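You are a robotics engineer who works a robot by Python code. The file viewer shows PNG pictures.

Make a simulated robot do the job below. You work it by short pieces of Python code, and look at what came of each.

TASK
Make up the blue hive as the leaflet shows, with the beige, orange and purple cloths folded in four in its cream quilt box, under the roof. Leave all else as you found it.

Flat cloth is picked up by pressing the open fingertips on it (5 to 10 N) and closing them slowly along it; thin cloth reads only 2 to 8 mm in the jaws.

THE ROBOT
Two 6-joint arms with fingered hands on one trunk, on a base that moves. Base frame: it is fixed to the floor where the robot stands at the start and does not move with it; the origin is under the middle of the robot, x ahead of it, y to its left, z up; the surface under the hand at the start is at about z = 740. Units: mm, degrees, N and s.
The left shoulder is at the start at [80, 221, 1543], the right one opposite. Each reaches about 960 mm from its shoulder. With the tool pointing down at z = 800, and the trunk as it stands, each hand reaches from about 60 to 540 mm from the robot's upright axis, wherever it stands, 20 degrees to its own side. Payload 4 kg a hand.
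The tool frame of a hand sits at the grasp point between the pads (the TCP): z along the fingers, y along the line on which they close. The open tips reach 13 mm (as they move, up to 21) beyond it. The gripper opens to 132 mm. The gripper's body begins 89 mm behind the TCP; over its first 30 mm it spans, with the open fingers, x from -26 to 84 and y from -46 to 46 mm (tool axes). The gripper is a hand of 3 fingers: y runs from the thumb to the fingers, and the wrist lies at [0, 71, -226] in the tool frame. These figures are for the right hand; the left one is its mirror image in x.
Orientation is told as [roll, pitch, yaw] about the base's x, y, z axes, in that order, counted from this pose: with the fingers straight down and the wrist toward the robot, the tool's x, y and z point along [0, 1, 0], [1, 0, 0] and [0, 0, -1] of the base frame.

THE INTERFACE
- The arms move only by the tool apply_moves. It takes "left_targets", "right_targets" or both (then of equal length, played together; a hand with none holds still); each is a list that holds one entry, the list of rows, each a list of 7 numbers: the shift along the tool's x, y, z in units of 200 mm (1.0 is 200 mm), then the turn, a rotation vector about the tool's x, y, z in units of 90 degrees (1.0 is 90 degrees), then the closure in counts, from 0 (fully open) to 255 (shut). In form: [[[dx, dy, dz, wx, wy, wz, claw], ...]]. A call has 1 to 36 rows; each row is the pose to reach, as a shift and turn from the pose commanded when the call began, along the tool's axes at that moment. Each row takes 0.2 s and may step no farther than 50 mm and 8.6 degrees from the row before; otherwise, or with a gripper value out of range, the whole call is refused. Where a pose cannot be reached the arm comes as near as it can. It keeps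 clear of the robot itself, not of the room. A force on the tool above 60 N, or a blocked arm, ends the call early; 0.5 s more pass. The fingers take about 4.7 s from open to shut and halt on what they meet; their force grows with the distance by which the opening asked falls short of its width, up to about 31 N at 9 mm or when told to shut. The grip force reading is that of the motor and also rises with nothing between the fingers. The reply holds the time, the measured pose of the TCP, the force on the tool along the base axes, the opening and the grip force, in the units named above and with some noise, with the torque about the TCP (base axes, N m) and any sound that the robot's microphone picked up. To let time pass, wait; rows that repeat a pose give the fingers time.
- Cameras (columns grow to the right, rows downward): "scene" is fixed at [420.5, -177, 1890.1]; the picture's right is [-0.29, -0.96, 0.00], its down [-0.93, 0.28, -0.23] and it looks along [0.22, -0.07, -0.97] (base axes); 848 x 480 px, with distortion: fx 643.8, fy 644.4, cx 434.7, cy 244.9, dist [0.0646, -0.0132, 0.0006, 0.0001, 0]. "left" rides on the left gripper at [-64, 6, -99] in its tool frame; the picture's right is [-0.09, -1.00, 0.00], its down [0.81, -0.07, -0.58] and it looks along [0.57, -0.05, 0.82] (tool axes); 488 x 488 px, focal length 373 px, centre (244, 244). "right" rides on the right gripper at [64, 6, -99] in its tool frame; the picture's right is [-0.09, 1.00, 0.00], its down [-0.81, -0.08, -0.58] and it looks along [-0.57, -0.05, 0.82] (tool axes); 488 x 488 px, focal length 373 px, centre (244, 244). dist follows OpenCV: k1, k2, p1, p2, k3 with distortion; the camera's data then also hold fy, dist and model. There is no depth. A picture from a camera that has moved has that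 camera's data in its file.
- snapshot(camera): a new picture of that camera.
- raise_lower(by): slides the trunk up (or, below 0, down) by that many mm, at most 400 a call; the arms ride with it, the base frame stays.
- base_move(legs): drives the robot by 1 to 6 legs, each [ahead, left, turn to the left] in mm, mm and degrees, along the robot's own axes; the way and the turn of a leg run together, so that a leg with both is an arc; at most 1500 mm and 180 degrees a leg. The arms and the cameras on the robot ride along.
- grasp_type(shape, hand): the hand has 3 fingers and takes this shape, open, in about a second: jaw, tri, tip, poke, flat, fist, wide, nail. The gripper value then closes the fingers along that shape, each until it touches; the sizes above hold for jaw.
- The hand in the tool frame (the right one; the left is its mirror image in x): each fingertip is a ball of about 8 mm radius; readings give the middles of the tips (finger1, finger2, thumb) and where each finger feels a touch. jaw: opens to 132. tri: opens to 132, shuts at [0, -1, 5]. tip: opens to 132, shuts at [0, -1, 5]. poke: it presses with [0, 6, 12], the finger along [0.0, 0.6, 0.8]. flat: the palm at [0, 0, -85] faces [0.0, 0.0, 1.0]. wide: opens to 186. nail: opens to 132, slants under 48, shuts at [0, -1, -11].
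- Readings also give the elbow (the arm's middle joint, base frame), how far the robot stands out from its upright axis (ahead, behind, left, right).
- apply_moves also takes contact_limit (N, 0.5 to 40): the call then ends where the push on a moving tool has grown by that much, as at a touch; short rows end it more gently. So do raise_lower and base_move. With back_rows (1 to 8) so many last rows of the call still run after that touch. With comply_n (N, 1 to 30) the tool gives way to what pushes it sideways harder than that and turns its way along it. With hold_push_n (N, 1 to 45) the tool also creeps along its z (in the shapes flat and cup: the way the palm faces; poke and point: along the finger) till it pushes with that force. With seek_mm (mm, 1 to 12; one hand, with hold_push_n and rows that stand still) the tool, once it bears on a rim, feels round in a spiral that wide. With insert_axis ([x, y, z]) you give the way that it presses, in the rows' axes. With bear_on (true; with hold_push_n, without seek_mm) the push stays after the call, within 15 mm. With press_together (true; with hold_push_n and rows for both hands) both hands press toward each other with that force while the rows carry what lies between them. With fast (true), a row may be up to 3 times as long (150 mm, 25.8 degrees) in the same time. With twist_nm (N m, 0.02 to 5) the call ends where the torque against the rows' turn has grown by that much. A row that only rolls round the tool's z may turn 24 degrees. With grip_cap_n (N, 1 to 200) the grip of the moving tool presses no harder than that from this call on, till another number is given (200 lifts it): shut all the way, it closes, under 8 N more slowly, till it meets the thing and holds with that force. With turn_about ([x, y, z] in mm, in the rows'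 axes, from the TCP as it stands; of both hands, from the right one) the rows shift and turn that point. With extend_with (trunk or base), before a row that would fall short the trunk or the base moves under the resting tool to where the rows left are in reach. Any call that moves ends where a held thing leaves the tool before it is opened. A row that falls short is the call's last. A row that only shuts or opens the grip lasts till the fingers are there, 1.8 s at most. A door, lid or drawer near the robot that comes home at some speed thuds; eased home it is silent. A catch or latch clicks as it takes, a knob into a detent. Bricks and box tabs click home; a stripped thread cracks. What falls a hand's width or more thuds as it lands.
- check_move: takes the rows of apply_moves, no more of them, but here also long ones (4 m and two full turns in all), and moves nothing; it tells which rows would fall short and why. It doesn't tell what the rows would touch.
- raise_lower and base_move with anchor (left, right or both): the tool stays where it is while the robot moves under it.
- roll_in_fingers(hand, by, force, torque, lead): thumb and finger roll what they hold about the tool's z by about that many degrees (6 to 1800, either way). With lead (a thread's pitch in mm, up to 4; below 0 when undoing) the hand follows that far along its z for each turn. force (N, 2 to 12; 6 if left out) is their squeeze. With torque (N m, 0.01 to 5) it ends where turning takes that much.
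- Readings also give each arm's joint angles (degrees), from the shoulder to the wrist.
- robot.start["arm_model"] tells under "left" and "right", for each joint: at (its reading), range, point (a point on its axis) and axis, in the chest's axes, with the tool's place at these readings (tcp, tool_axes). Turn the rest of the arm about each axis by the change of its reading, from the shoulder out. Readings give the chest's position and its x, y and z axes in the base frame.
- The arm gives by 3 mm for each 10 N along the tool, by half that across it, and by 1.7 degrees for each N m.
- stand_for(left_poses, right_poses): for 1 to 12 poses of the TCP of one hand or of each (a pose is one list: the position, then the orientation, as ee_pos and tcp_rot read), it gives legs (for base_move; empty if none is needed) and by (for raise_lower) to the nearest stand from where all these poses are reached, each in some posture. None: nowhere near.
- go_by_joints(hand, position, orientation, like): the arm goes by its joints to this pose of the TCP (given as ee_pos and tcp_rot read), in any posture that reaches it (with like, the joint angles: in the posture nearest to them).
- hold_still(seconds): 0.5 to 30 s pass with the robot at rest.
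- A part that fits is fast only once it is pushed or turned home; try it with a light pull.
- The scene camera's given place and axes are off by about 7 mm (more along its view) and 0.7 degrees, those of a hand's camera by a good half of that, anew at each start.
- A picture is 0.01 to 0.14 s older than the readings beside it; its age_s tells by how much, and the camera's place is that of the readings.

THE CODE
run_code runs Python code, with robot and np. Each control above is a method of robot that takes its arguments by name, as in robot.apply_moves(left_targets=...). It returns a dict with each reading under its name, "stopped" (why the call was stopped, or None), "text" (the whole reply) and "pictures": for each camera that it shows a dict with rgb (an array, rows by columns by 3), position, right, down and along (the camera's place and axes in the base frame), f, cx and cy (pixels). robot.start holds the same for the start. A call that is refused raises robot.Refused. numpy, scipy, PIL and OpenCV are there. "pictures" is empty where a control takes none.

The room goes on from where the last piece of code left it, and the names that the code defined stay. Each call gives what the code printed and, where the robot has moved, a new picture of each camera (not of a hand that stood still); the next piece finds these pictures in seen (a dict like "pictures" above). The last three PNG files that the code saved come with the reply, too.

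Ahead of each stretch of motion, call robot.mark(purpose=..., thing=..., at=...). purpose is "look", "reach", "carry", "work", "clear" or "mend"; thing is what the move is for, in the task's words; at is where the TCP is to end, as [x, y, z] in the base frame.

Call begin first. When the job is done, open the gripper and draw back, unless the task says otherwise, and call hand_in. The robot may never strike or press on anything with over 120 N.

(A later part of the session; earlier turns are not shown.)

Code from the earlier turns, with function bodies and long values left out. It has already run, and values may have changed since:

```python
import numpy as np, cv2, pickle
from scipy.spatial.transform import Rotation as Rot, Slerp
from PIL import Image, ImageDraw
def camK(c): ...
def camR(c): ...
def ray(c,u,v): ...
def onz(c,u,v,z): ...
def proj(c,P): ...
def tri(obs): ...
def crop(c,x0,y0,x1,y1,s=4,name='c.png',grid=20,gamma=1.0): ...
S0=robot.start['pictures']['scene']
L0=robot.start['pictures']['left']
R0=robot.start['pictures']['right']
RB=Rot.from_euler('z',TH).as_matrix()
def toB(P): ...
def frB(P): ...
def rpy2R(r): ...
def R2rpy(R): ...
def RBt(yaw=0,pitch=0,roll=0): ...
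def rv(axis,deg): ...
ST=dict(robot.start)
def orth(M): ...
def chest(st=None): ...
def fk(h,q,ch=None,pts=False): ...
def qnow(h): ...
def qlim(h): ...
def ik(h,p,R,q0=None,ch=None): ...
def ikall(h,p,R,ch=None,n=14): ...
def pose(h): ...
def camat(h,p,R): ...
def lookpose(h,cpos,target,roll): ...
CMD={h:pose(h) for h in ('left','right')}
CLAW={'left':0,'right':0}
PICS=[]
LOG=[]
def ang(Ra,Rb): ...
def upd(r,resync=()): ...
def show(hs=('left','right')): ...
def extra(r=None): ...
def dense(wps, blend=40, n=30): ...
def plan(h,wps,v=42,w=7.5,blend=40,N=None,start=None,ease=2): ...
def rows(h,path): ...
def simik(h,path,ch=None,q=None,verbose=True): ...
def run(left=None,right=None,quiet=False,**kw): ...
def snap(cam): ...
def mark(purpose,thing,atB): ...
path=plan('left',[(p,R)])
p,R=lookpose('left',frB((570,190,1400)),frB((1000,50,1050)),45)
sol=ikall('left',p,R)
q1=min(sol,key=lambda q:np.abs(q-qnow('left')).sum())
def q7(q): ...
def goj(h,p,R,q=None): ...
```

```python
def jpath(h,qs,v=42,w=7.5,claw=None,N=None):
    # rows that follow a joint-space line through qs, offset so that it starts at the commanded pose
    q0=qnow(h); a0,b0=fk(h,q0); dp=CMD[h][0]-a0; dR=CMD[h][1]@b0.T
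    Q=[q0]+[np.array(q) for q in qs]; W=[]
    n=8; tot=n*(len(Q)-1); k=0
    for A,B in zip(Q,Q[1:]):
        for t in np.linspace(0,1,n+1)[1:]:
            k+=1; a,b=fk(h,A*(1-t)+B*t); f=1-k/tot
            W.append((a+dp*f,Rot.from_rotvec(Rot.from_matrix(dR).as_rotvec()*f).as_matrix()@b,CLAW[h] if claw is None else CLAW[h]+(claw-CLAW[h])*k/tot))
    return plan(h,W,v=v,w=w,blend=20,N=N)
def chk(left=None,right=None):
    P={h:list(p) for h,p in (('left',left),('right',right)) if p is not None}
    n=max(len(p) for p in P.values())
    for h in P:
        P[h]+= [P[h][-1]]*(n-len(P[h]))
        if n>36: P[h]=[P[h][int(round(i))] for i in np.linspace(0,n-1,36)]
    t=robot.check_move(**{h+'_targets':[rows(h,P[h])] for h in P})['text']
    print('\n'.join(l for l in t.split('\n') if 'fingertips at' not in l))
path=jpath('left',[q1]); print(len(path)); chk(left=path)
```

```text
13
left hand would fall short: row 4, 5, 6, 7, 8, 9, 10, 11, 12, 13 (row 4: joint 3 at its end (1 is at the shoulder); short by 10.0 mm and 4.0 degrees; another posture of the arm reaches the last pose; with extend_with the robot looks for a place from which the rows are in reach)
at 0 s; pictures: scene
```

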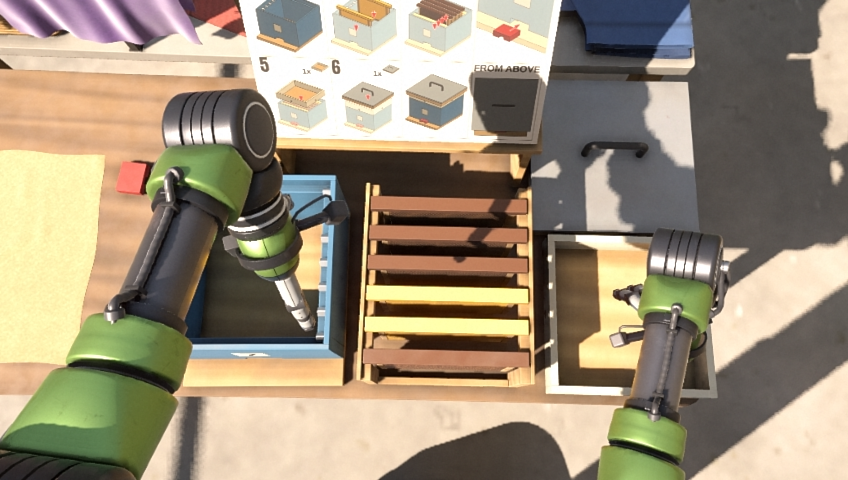

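```python
import io,contextlib
def chk_txt(h,path): return robot.check_move(**{h+'_targets':[rows(h,path)]})['text'].split('\n')[0]
base=jpath('left',[q1])
sh=fk('left',qnow('left'),pts=True)[2][1]
def wrist(p,R): return p+R@np.array([0,70.5,-226])
print([round(np.linalg.norm(wrist(p_,R_)-sh),1) for p_,R_,c in [(*CMD['left'],0)]+base])
for ov in (0,2,4,7,12):
    pa=[]
    for i,(p_,R_,c) in enumerate(base):
        u=wrist(p_,R_)-sh; u/=np.linalg.norm(u)
        pa.append((p_+u*ov*([1,1,1,.5]+[0]*20)[i],R_,c))
    print(ov,chk_txt('left',pa))
```

```text
[np.float64(722.8), np.float64(723.1), np.float64(724.1), np.float64(722.8), np.float64(718.0), np.float64(709.5), np.float64(697.4), np.float64(681.8), np.float64(662.9), np.float64(640.5), np.float64(614.8), np.float64(586.3), np.float64(563.1), np.float64(555.8)]
0 left hand would fall short: row 4, 5, 6, 7, 8, 9, 10, 11, 12, 13 (row 4: joint 3 at its end (1 is at the shoulder); short by 10.0 mm and 4.0 degrees; another posture of the arm reaches the last pose; with extend_with the robot looks for a place from which the rows are in reach)
2 every row is in reach
4 left hand would fall short: row 2 (row 2: joint 5 at its end (1 is at the shoulder); short by 11.0 mm and 3.0 degrees; another posture of the arm reaches the last pose; with extend_with the robot looks for a place from which the rows are in reach)
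7 left hand would fall short: row 1, 2, 3 (row 1: joint 5 at its end (1 is at the shoulder); short by 6.0 mm and 1.0 degrees; another posture of the arm reaches the last pose; with extend_with the robot looks for a place from which the rows are in reach)
12 left hand would fall short: row 1, 2, 3 (row 1: joint 5 at its end (1 is at the shoulder); short by 11.0 mm and 1.0 degrees; another posture of the arm reaches the last pose; with extend_with the robot looks for a place from which the rows are in reach)
at 0 s; pictures: scene
```

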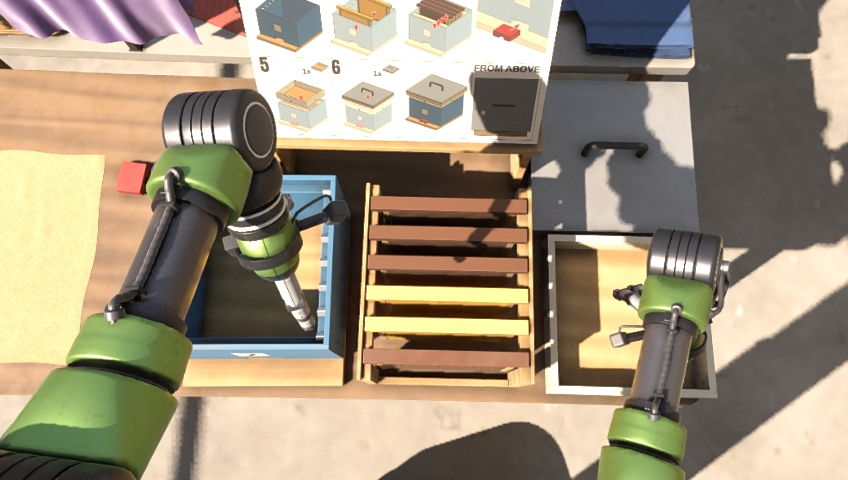

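```python
pa=[]
for i,(p_,R_,c) in enumerate(base):
    u=wrist(p_,R_)-sh; u/=np.linalg.norm(u)
    pa.append((p_+u*2*([1,1,1,.5]+[0]*20)[i],R_,c))
mark('look','leaflet',toB(p))
run(left=pa)
L1=snap('left'); S1=snap('scene')
def upright(c,name,s=3,gamma=1.0):
    z=np.array([0,0,1.])@camR(c); a=np.degrees(np.arctan2(z[0],-z[1]))
    im=c['rgb'] if gamma==1 else (255*(c['rgb']/255.)**gamma).astype(np.uint8)
    Image.fromarray(im).resize((488*s,488*s),Image.LANCZOS).rotate(a,Image.BICUBIC,expand=True).save(name)
upright(L1,'a.png')
```

```text
>> left joints allow a turn about the tool's z of: [170.0, -160.0]
left B [ 656.8  158.7 1331.5] rpyB [-76.7 -39.3  38.9] F_B [2.3 1.4 3.6] T_B [0.42, 0.45, -0.39] w 132.0 gf 0.0 q [  -5.9   32.7   93.3   62.4 -108.7    4.9] err [-3.6  1.3  1.3] 0.2
t 3.9 stopped None base [-5.1, 1.1, 0.0] chest z 1542.9
at 4 s; pictures: scene, left
```

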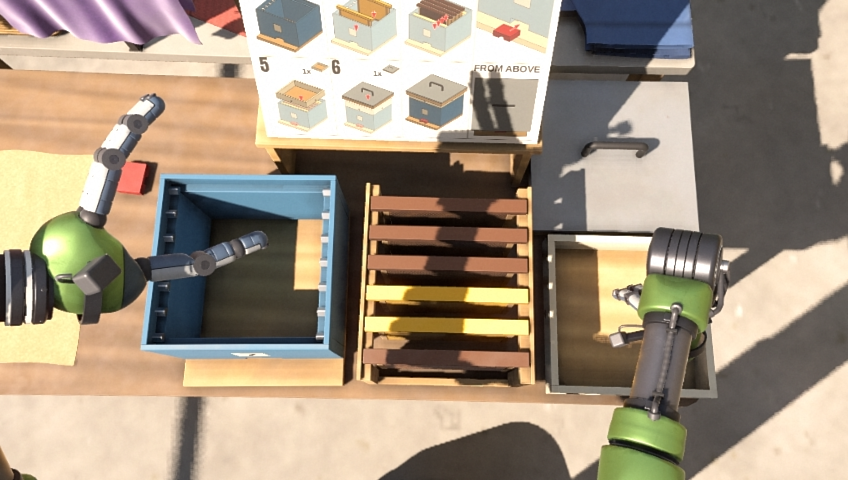

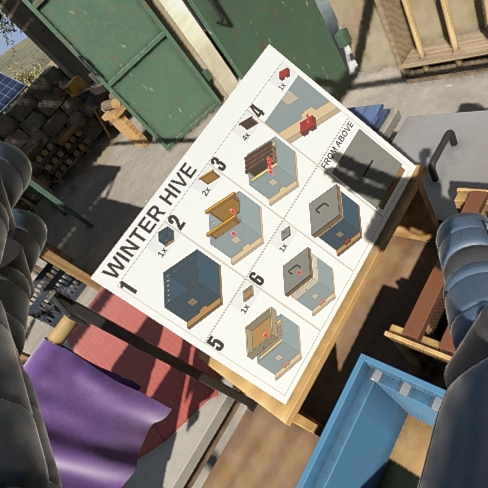

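```python
ims=[snap('left')['rgb'].astype(float) for i in range(4)]
av=np.mean(ims,0).astype(np.uint8)
H=cv2.getPerspectiveTransform(np.float32([[91,276],[270,43],[415,166],[286,403]]),np.float32([[20,20],[1620,20],[1620,1120],[20,1120]]))
Image.fromarray(cv2.warpPerspective(av,H,(1640,1140),flags=cv2.INTER_CUBIC)).save('b.png')
L1['rgb']=av
upright(L1,'a2.png',gamma=0.8)
```

```text
at 4 s; pictures: b.png
```

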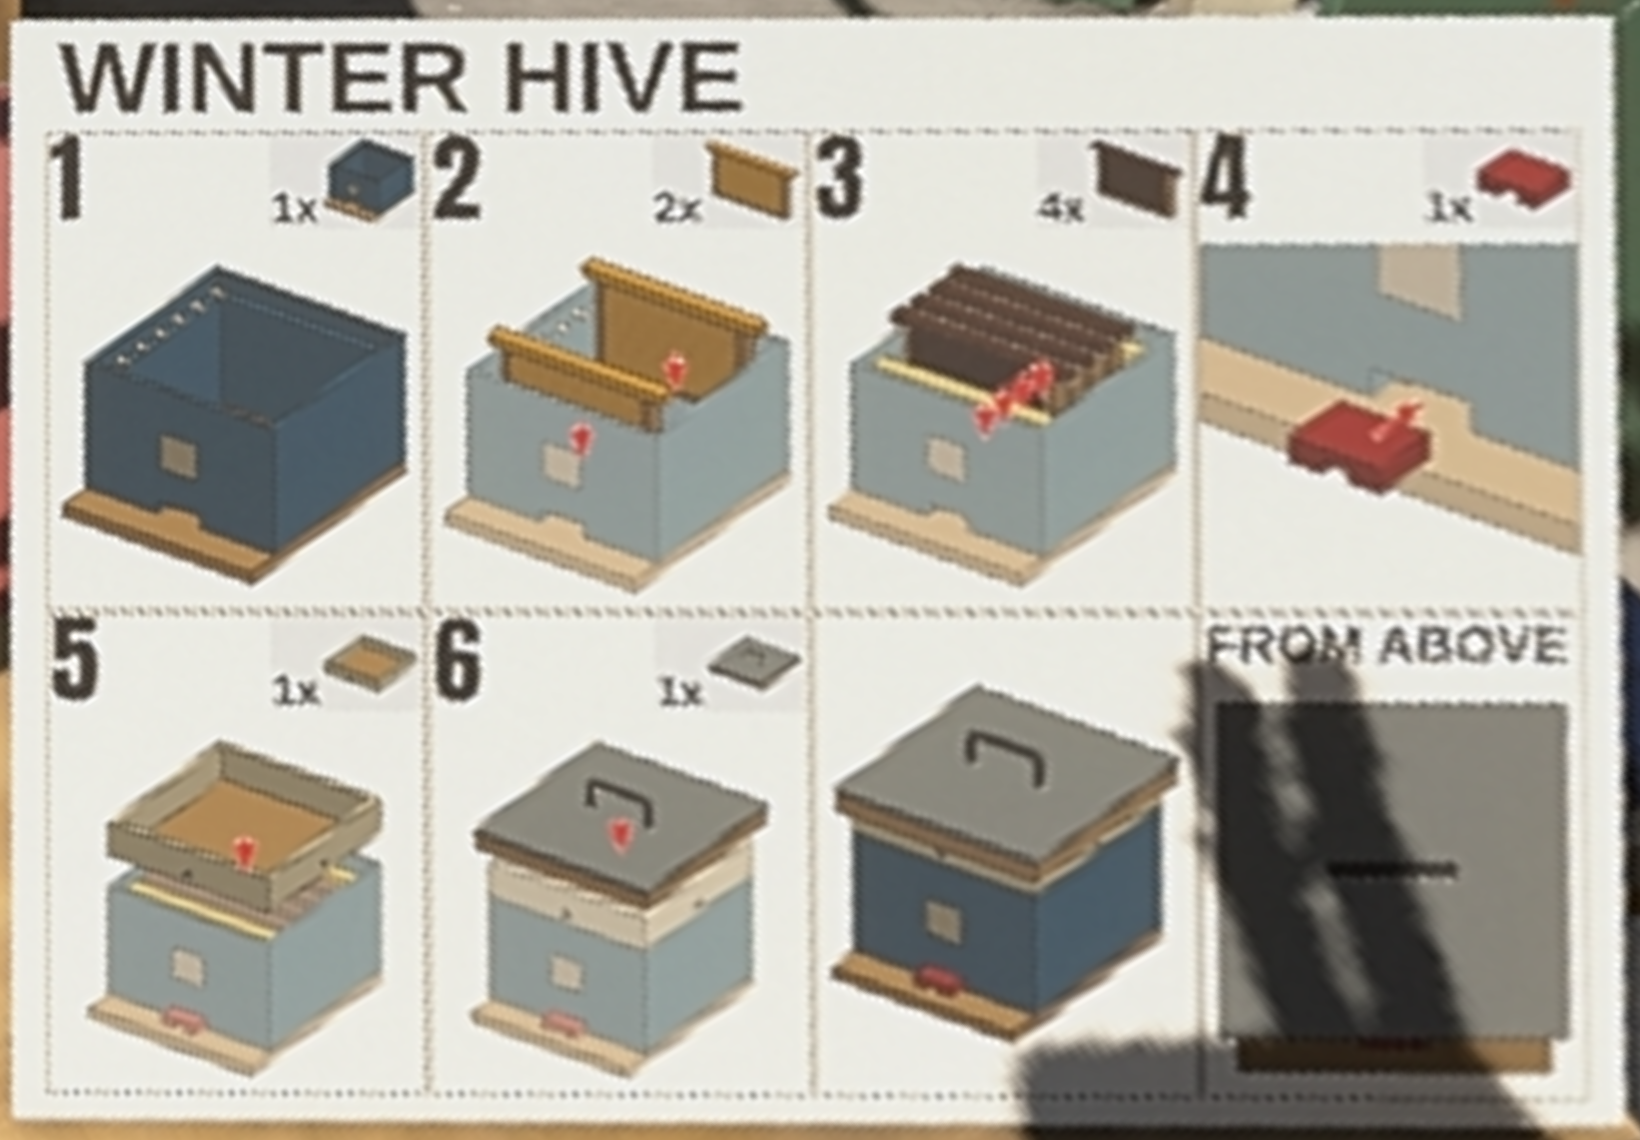

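View /workdir/runs/start0/a2.png

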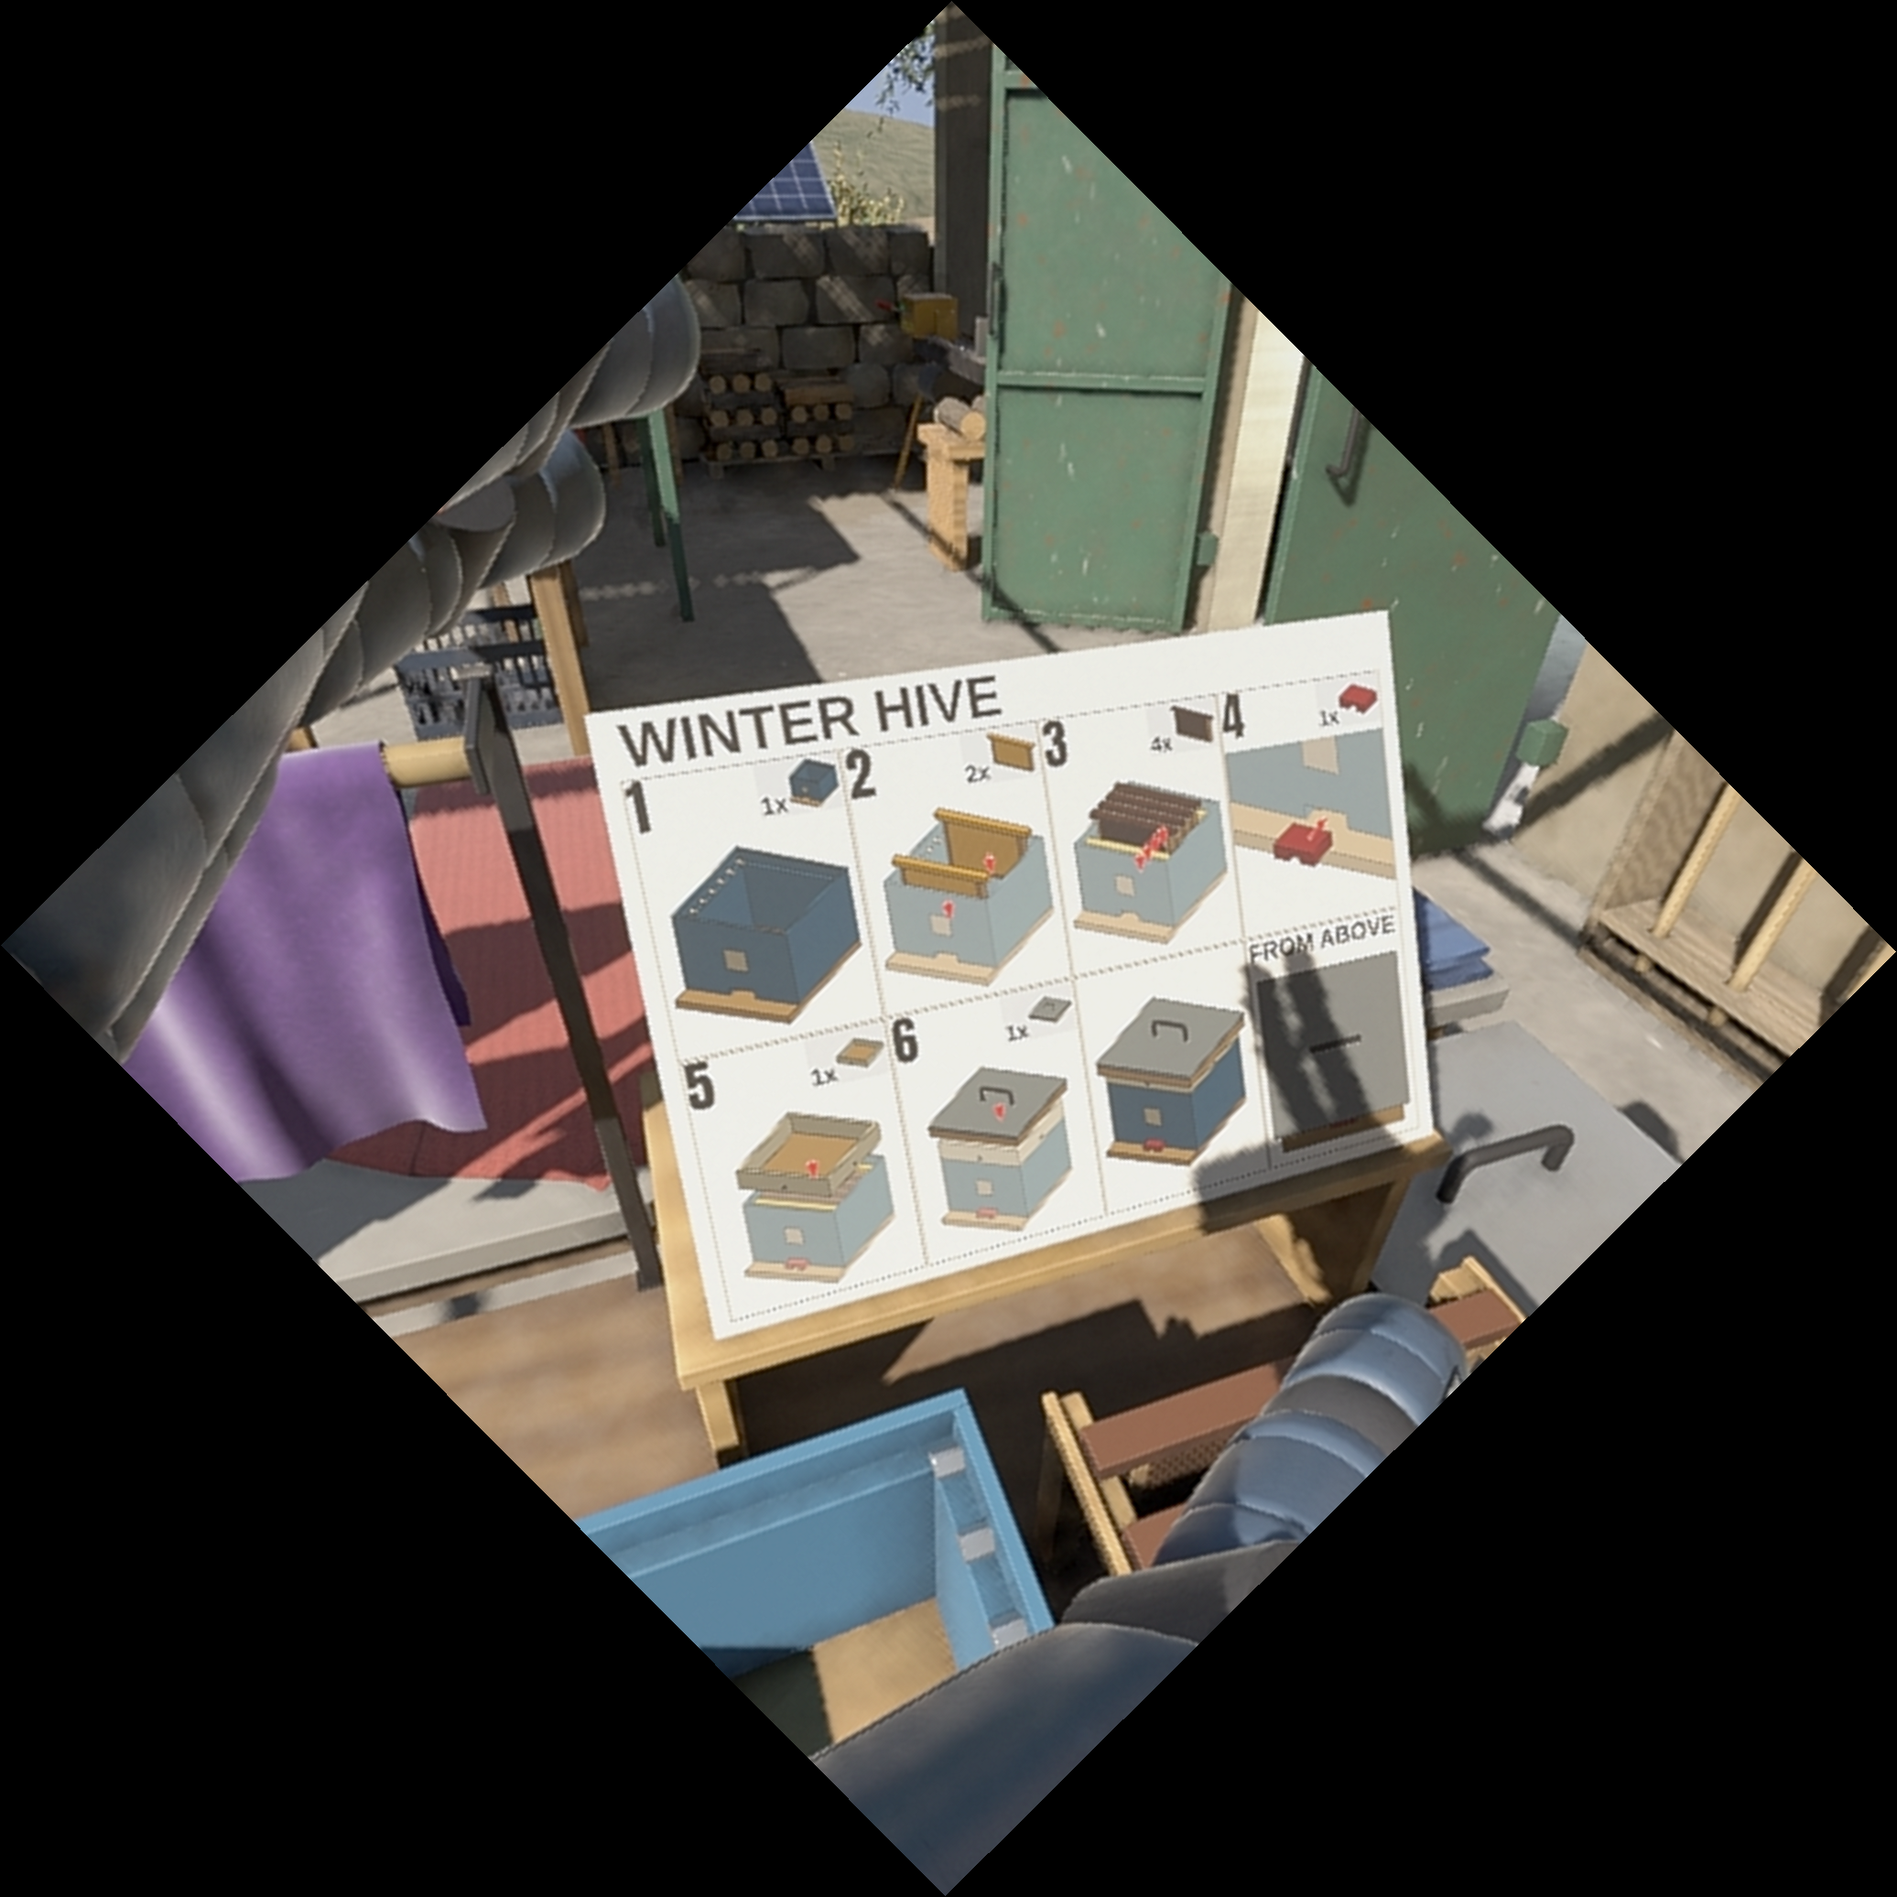

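```python
best=[]
for roll in (0,30,45,60,75,90,105):
    p,R=lookpose('left',frB((500,480,1500)),frB((1100,680,930)),roll)
    q,e=ik('left',p,R); print(roll,toB(p),round(e),q,round(ang(R,CMD['left'][1])))
```

```text
0 [ 586.5  509.3 1424. ] 0 [ 20.4  24.5 115.9  60.9 -78.5  56.1] 74
30 [ 587.   506.9 1423.7] 0 [  24.7   34.3  106.5   66.3 -103.4   35.1] 48
45 [ 586.9  505.8 1423.2] 0 [  25.    39.8  101.1   64.4 -114.8   24.5] 37
60 [ 586.6  504.8 1422.5] 44 [  23.7   40.9   96.8   58.2 -115.5    9.6] 29
75 [ 586.1  504.  1421.7] 85 [  22.2   43.1   91.2   49.1 -115.5   -7.6] 29
90 [ 585.4  503.5 1420.8] 114 [  20.8   48.1   82.2   36.9 -115.5  -27.4] 35
105 [ 584.6  503.3 1419.9] 100 [  17.9   96.6    1.5   11.1 -112.3  -57.9] 45
at 4 s; pictures: none, as the robot has not moved
```

```python
p,R=lookpose('left',frB((500,480,1500)),frB((1100,680,930)),30)
path=plan('left',[(p,R)]); simik('left',path)
mark('look','orange and purple cloths',toB(p))
run(left=path)
def snapav(cam,n=3):
    c=snap(cam); ims=[c['rgb'].astype(float)]+[robot.snapshot(camera=cam)['pictures'][cam]['rgb'].astype(float) for i in range(n-1)]
    c['rgb']=np.mean(ims,0).round().astype(np.uint8); return c
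L2=snapav('left'); S2=snapav('scene')
upright(L2,'a.png',gamma=0.85)
```

```text
left n 11 worst 0.0 jump 4 qmin [  -5.4   29.9   92.3   62.3 -107.8    5.2] qmax [  24.7   34.3  107.1   67.1 -103.4   35.1] end [  24.7   34.3  106.5   66.3 -103.4   35.1]
  >> left joints allow a turn about the tool's z of: [200.0, -130.0]
left B [ 583.2  507.9 1425.1] rpyB [-78.5 -27.   86. ] F_B [0.4 3.3 2.6] T_B [0.01, 0.4, -0.47] w 132.0 gf 0.1 q [  25.4   34.1  107.7   67.2 -104.3   35.7] err [-3.8  1.   1.4] 0.1
t 7.4 stopped None base [-5.1, 1.1, 0.0] chest z 1542.9
at 7 s; pictures: scene, left
```

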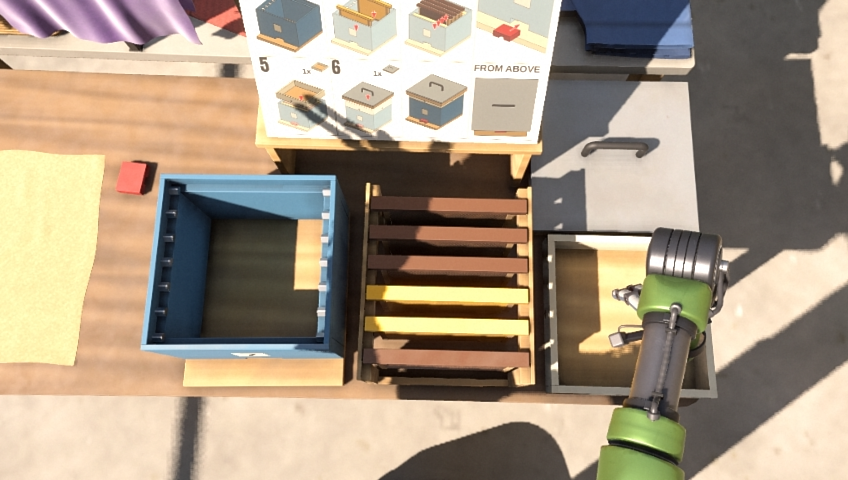

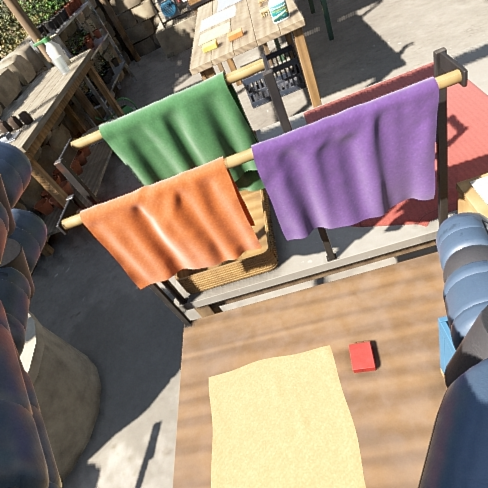

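```python
crop(L2,0,0,488,488,3,'a.png')
crop(S2,100,140,370,400,5,'b.png')
crop(L1,0,240,260,488,5,'c.png',gamma=0.8)
```

```text
at 7 s; pictures: a.png, b.png, c.png
```

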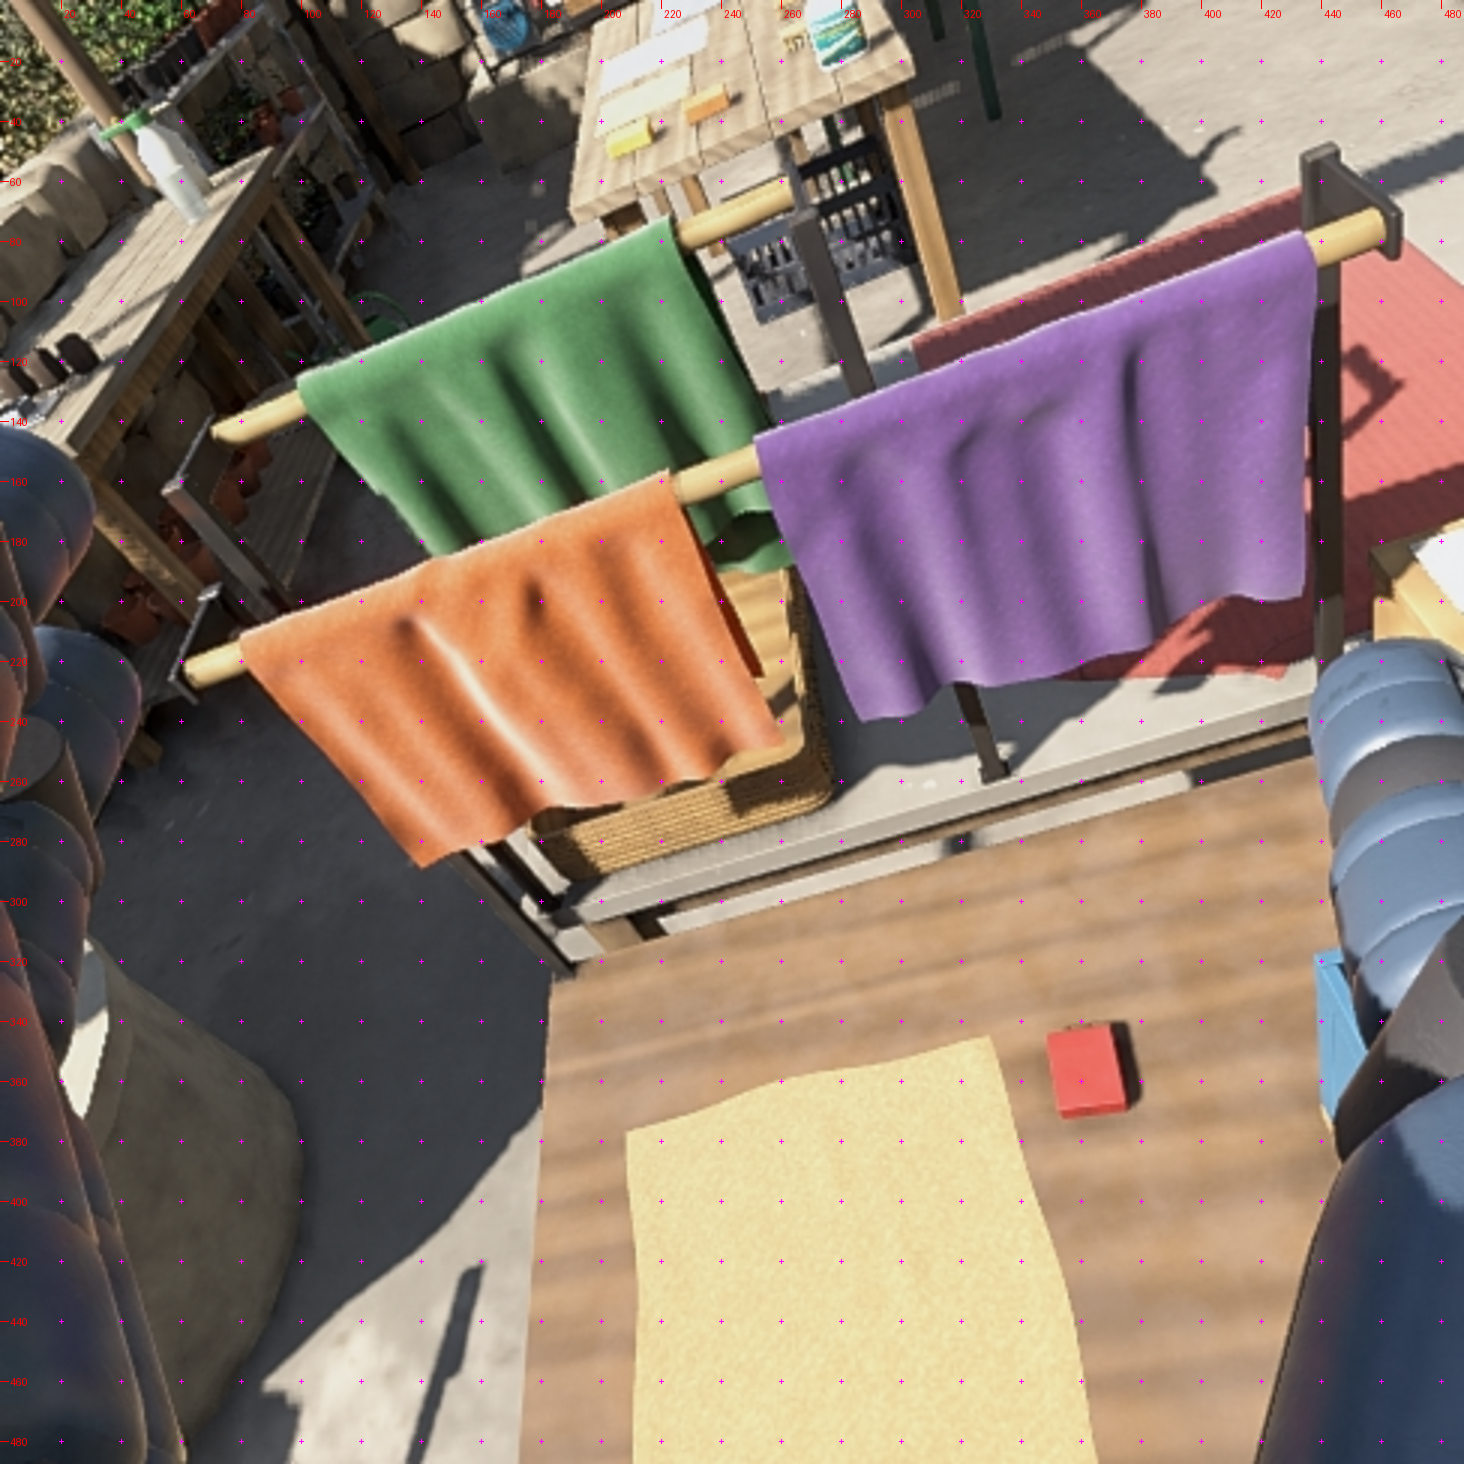

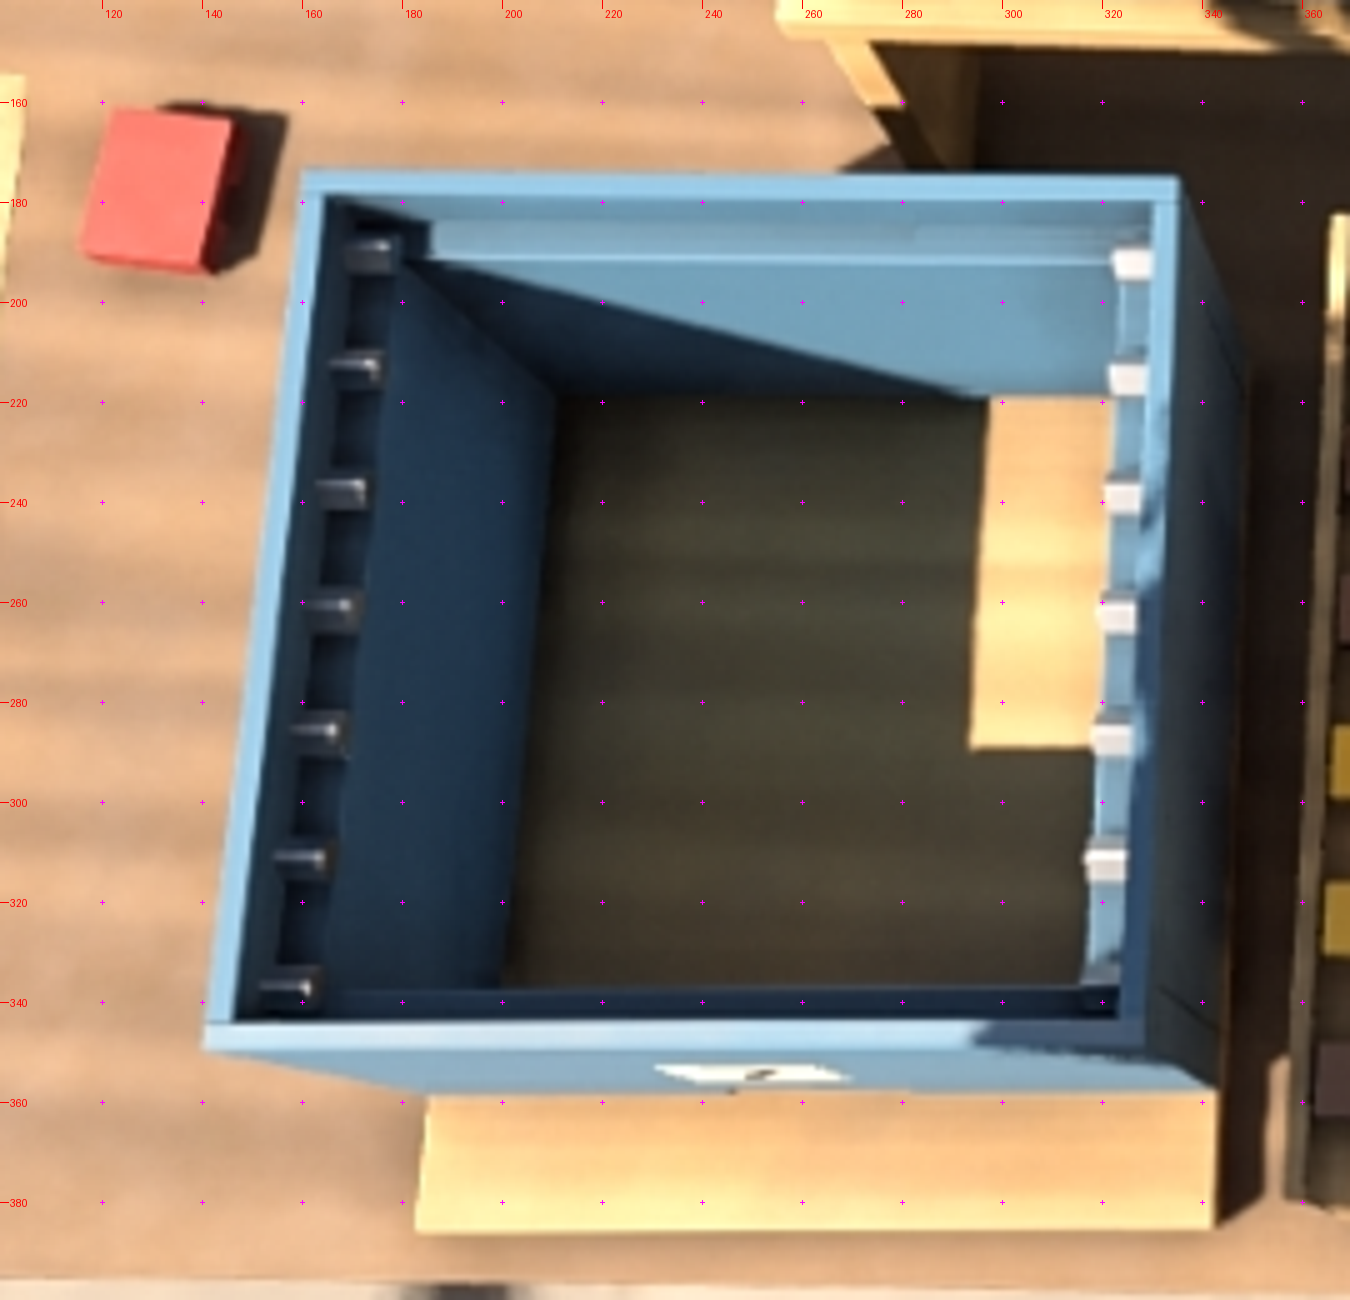

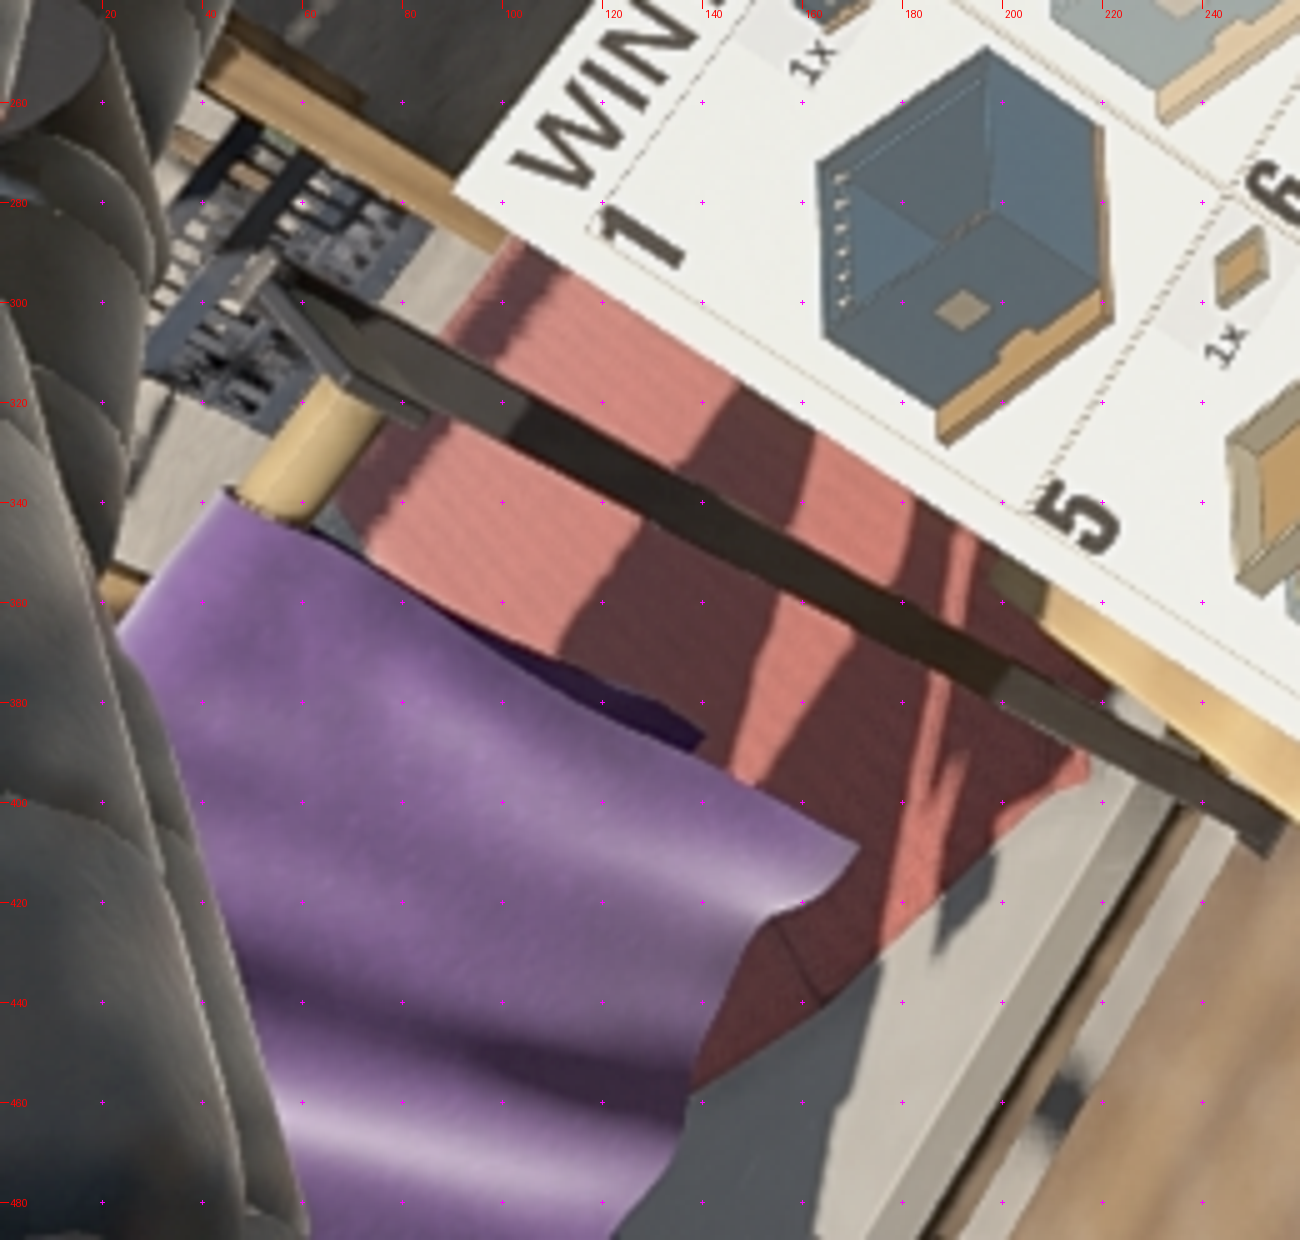

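```python
def tipsW(st,h):
    p=np.array(st[h+'_ee_pos']);R=rpy2R(st[h+'_tcp_rot']); return [p+R@np.array(t) for t in st[h+'_fingertips']]
def tile(items,name,half=20,s=8,cols=4,gamma=1.0):
    # items: (cam,u,v,label,[circles])
    W=2*half*s; rowsn=(len(items)+cols-1)//cols; I=Image.new('RGB',(W*cols,W*rowsn))
    for k,it in enumerate(items):
        c,u,v,lab=it[:4]; x0=int(round(u))-half;y0=int(round(v))-half
        im=c['rgb'] if gamma==1 else (255*(c['rgb']/255.)**gamma).astype(np.uint8)
        T=Image.fromarray(im).crop((x0,y0,x0+2*half,y0+2*half)).resize((W,W),Image.BICUBIC); d=ImageDraw.Draw(T)
        X=(u-x0+.5)*s;Y=(v-y0+.5)*s
        for dx,dy in ((1,0),(-1,0),(0,1),(0,-1)): d.line([(X+dx*4,Y+dy*4),(X+dx*14,Y+dy*14)],fill=(255,0,255))
        for (a,b,r) in (it[4] if len(it)>4 else []):
            X=(a-x0+.5)*s;Y=(b-y0+.5)*s; d.ellipse([X-r*s,Y-r*s,X+r*s,Y+r*s],outline=(0,255,0))
        d.rectangle([0,0,W,12],fill=(0,0,0)); d.text((2,0),f'{lab} ({u:.1f},{v:.1f})',fill=(255,255,0)); d.rectangle([0,0,W-1,W-1],outline=(255,255,255))
        I.paste(T,((k%cols)*W,(k//cols)*W))
    I.save(name)
def circ(c,P,r=8):
    u,v=proj(c,P)[0]; return (u,v,c['f']*r/((P-c['position'])@camR(c)[:,2]))
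it=[]
for c,h,i in [(S0,'left',2),(S1,'left',2),(S1,'left',0),(S0,'right',0)]:
    T=tipsW(c['st'],h); u,v=proj(c,T[i])[0]; it.append((c,u,v,h+str(i),[circ(c,t) for t in T]))
tile(it,'a.png',half=22,s=9)
it=[]
for c,h in [(L2,'left'),(R0,'right')]:
    T=tipsW(c['st'],h)
    for i in range(3):
        u,v=proj(c,T[i])[0]; it.append((c,u,v,h+str(i),[circ(c,t) for t in T]))
tile(it,'b.png',half=50,s=5,cols=3,gamma=.7)
```

```text
at 7 s; pictures: a.png, b.png
```

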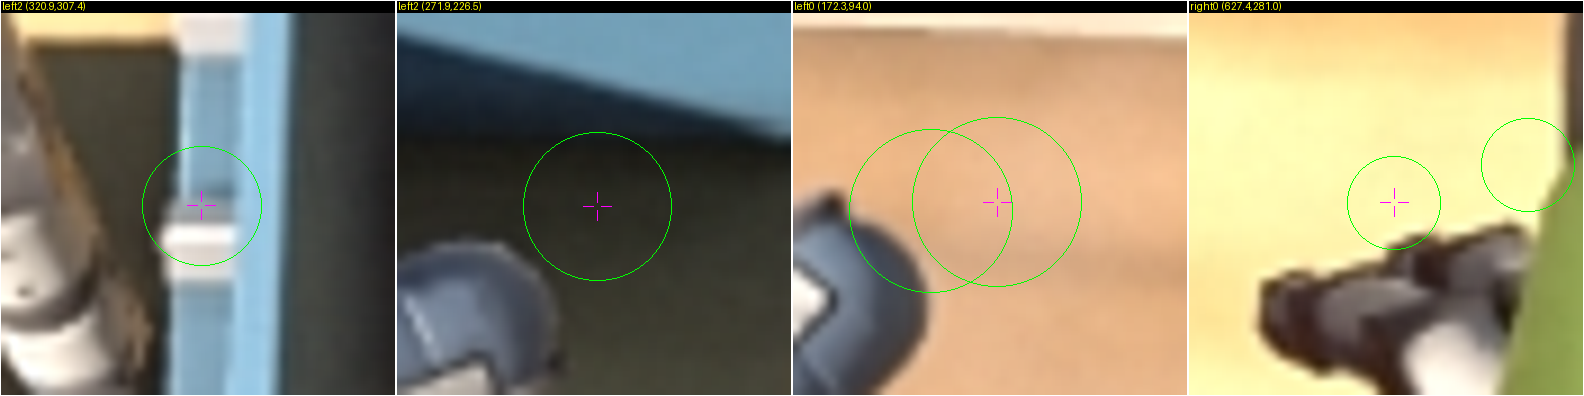

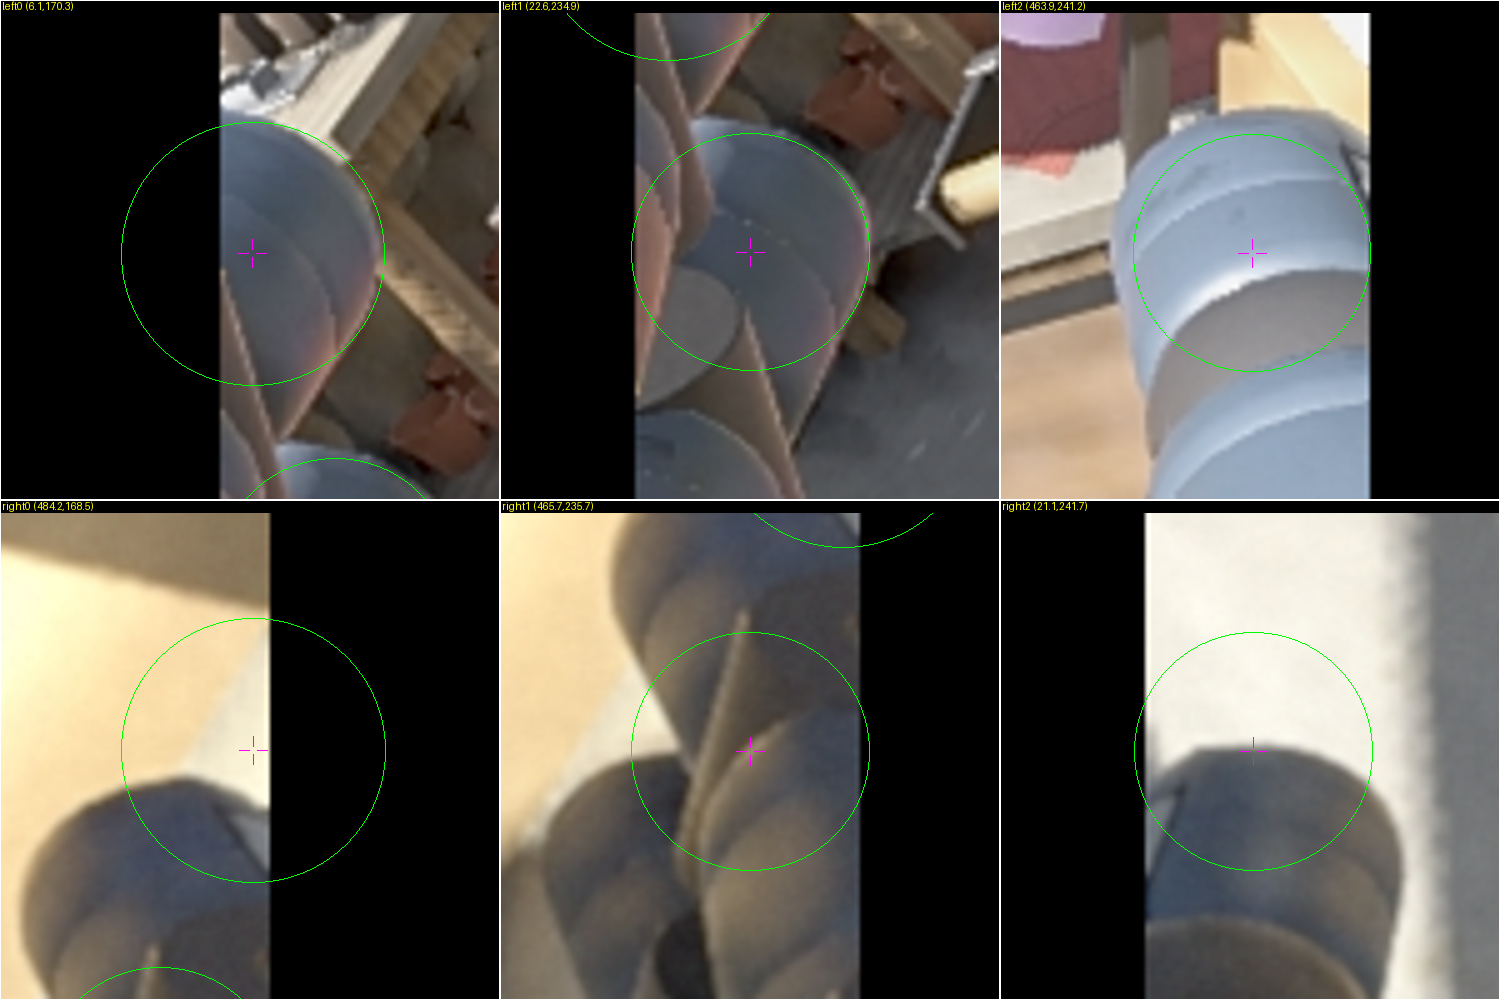

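```python
crop(L1,280,160,488,488,5,'a.png',gamma=0.8)
crop(S2,345,130,560,400,6,'b.png',gamma=0.8)
crop(R0,70,200,460,380,4,'c.png',gamma=0.8)
```

```text
at 7 s; pictures: a.png, b.png, c.png
```

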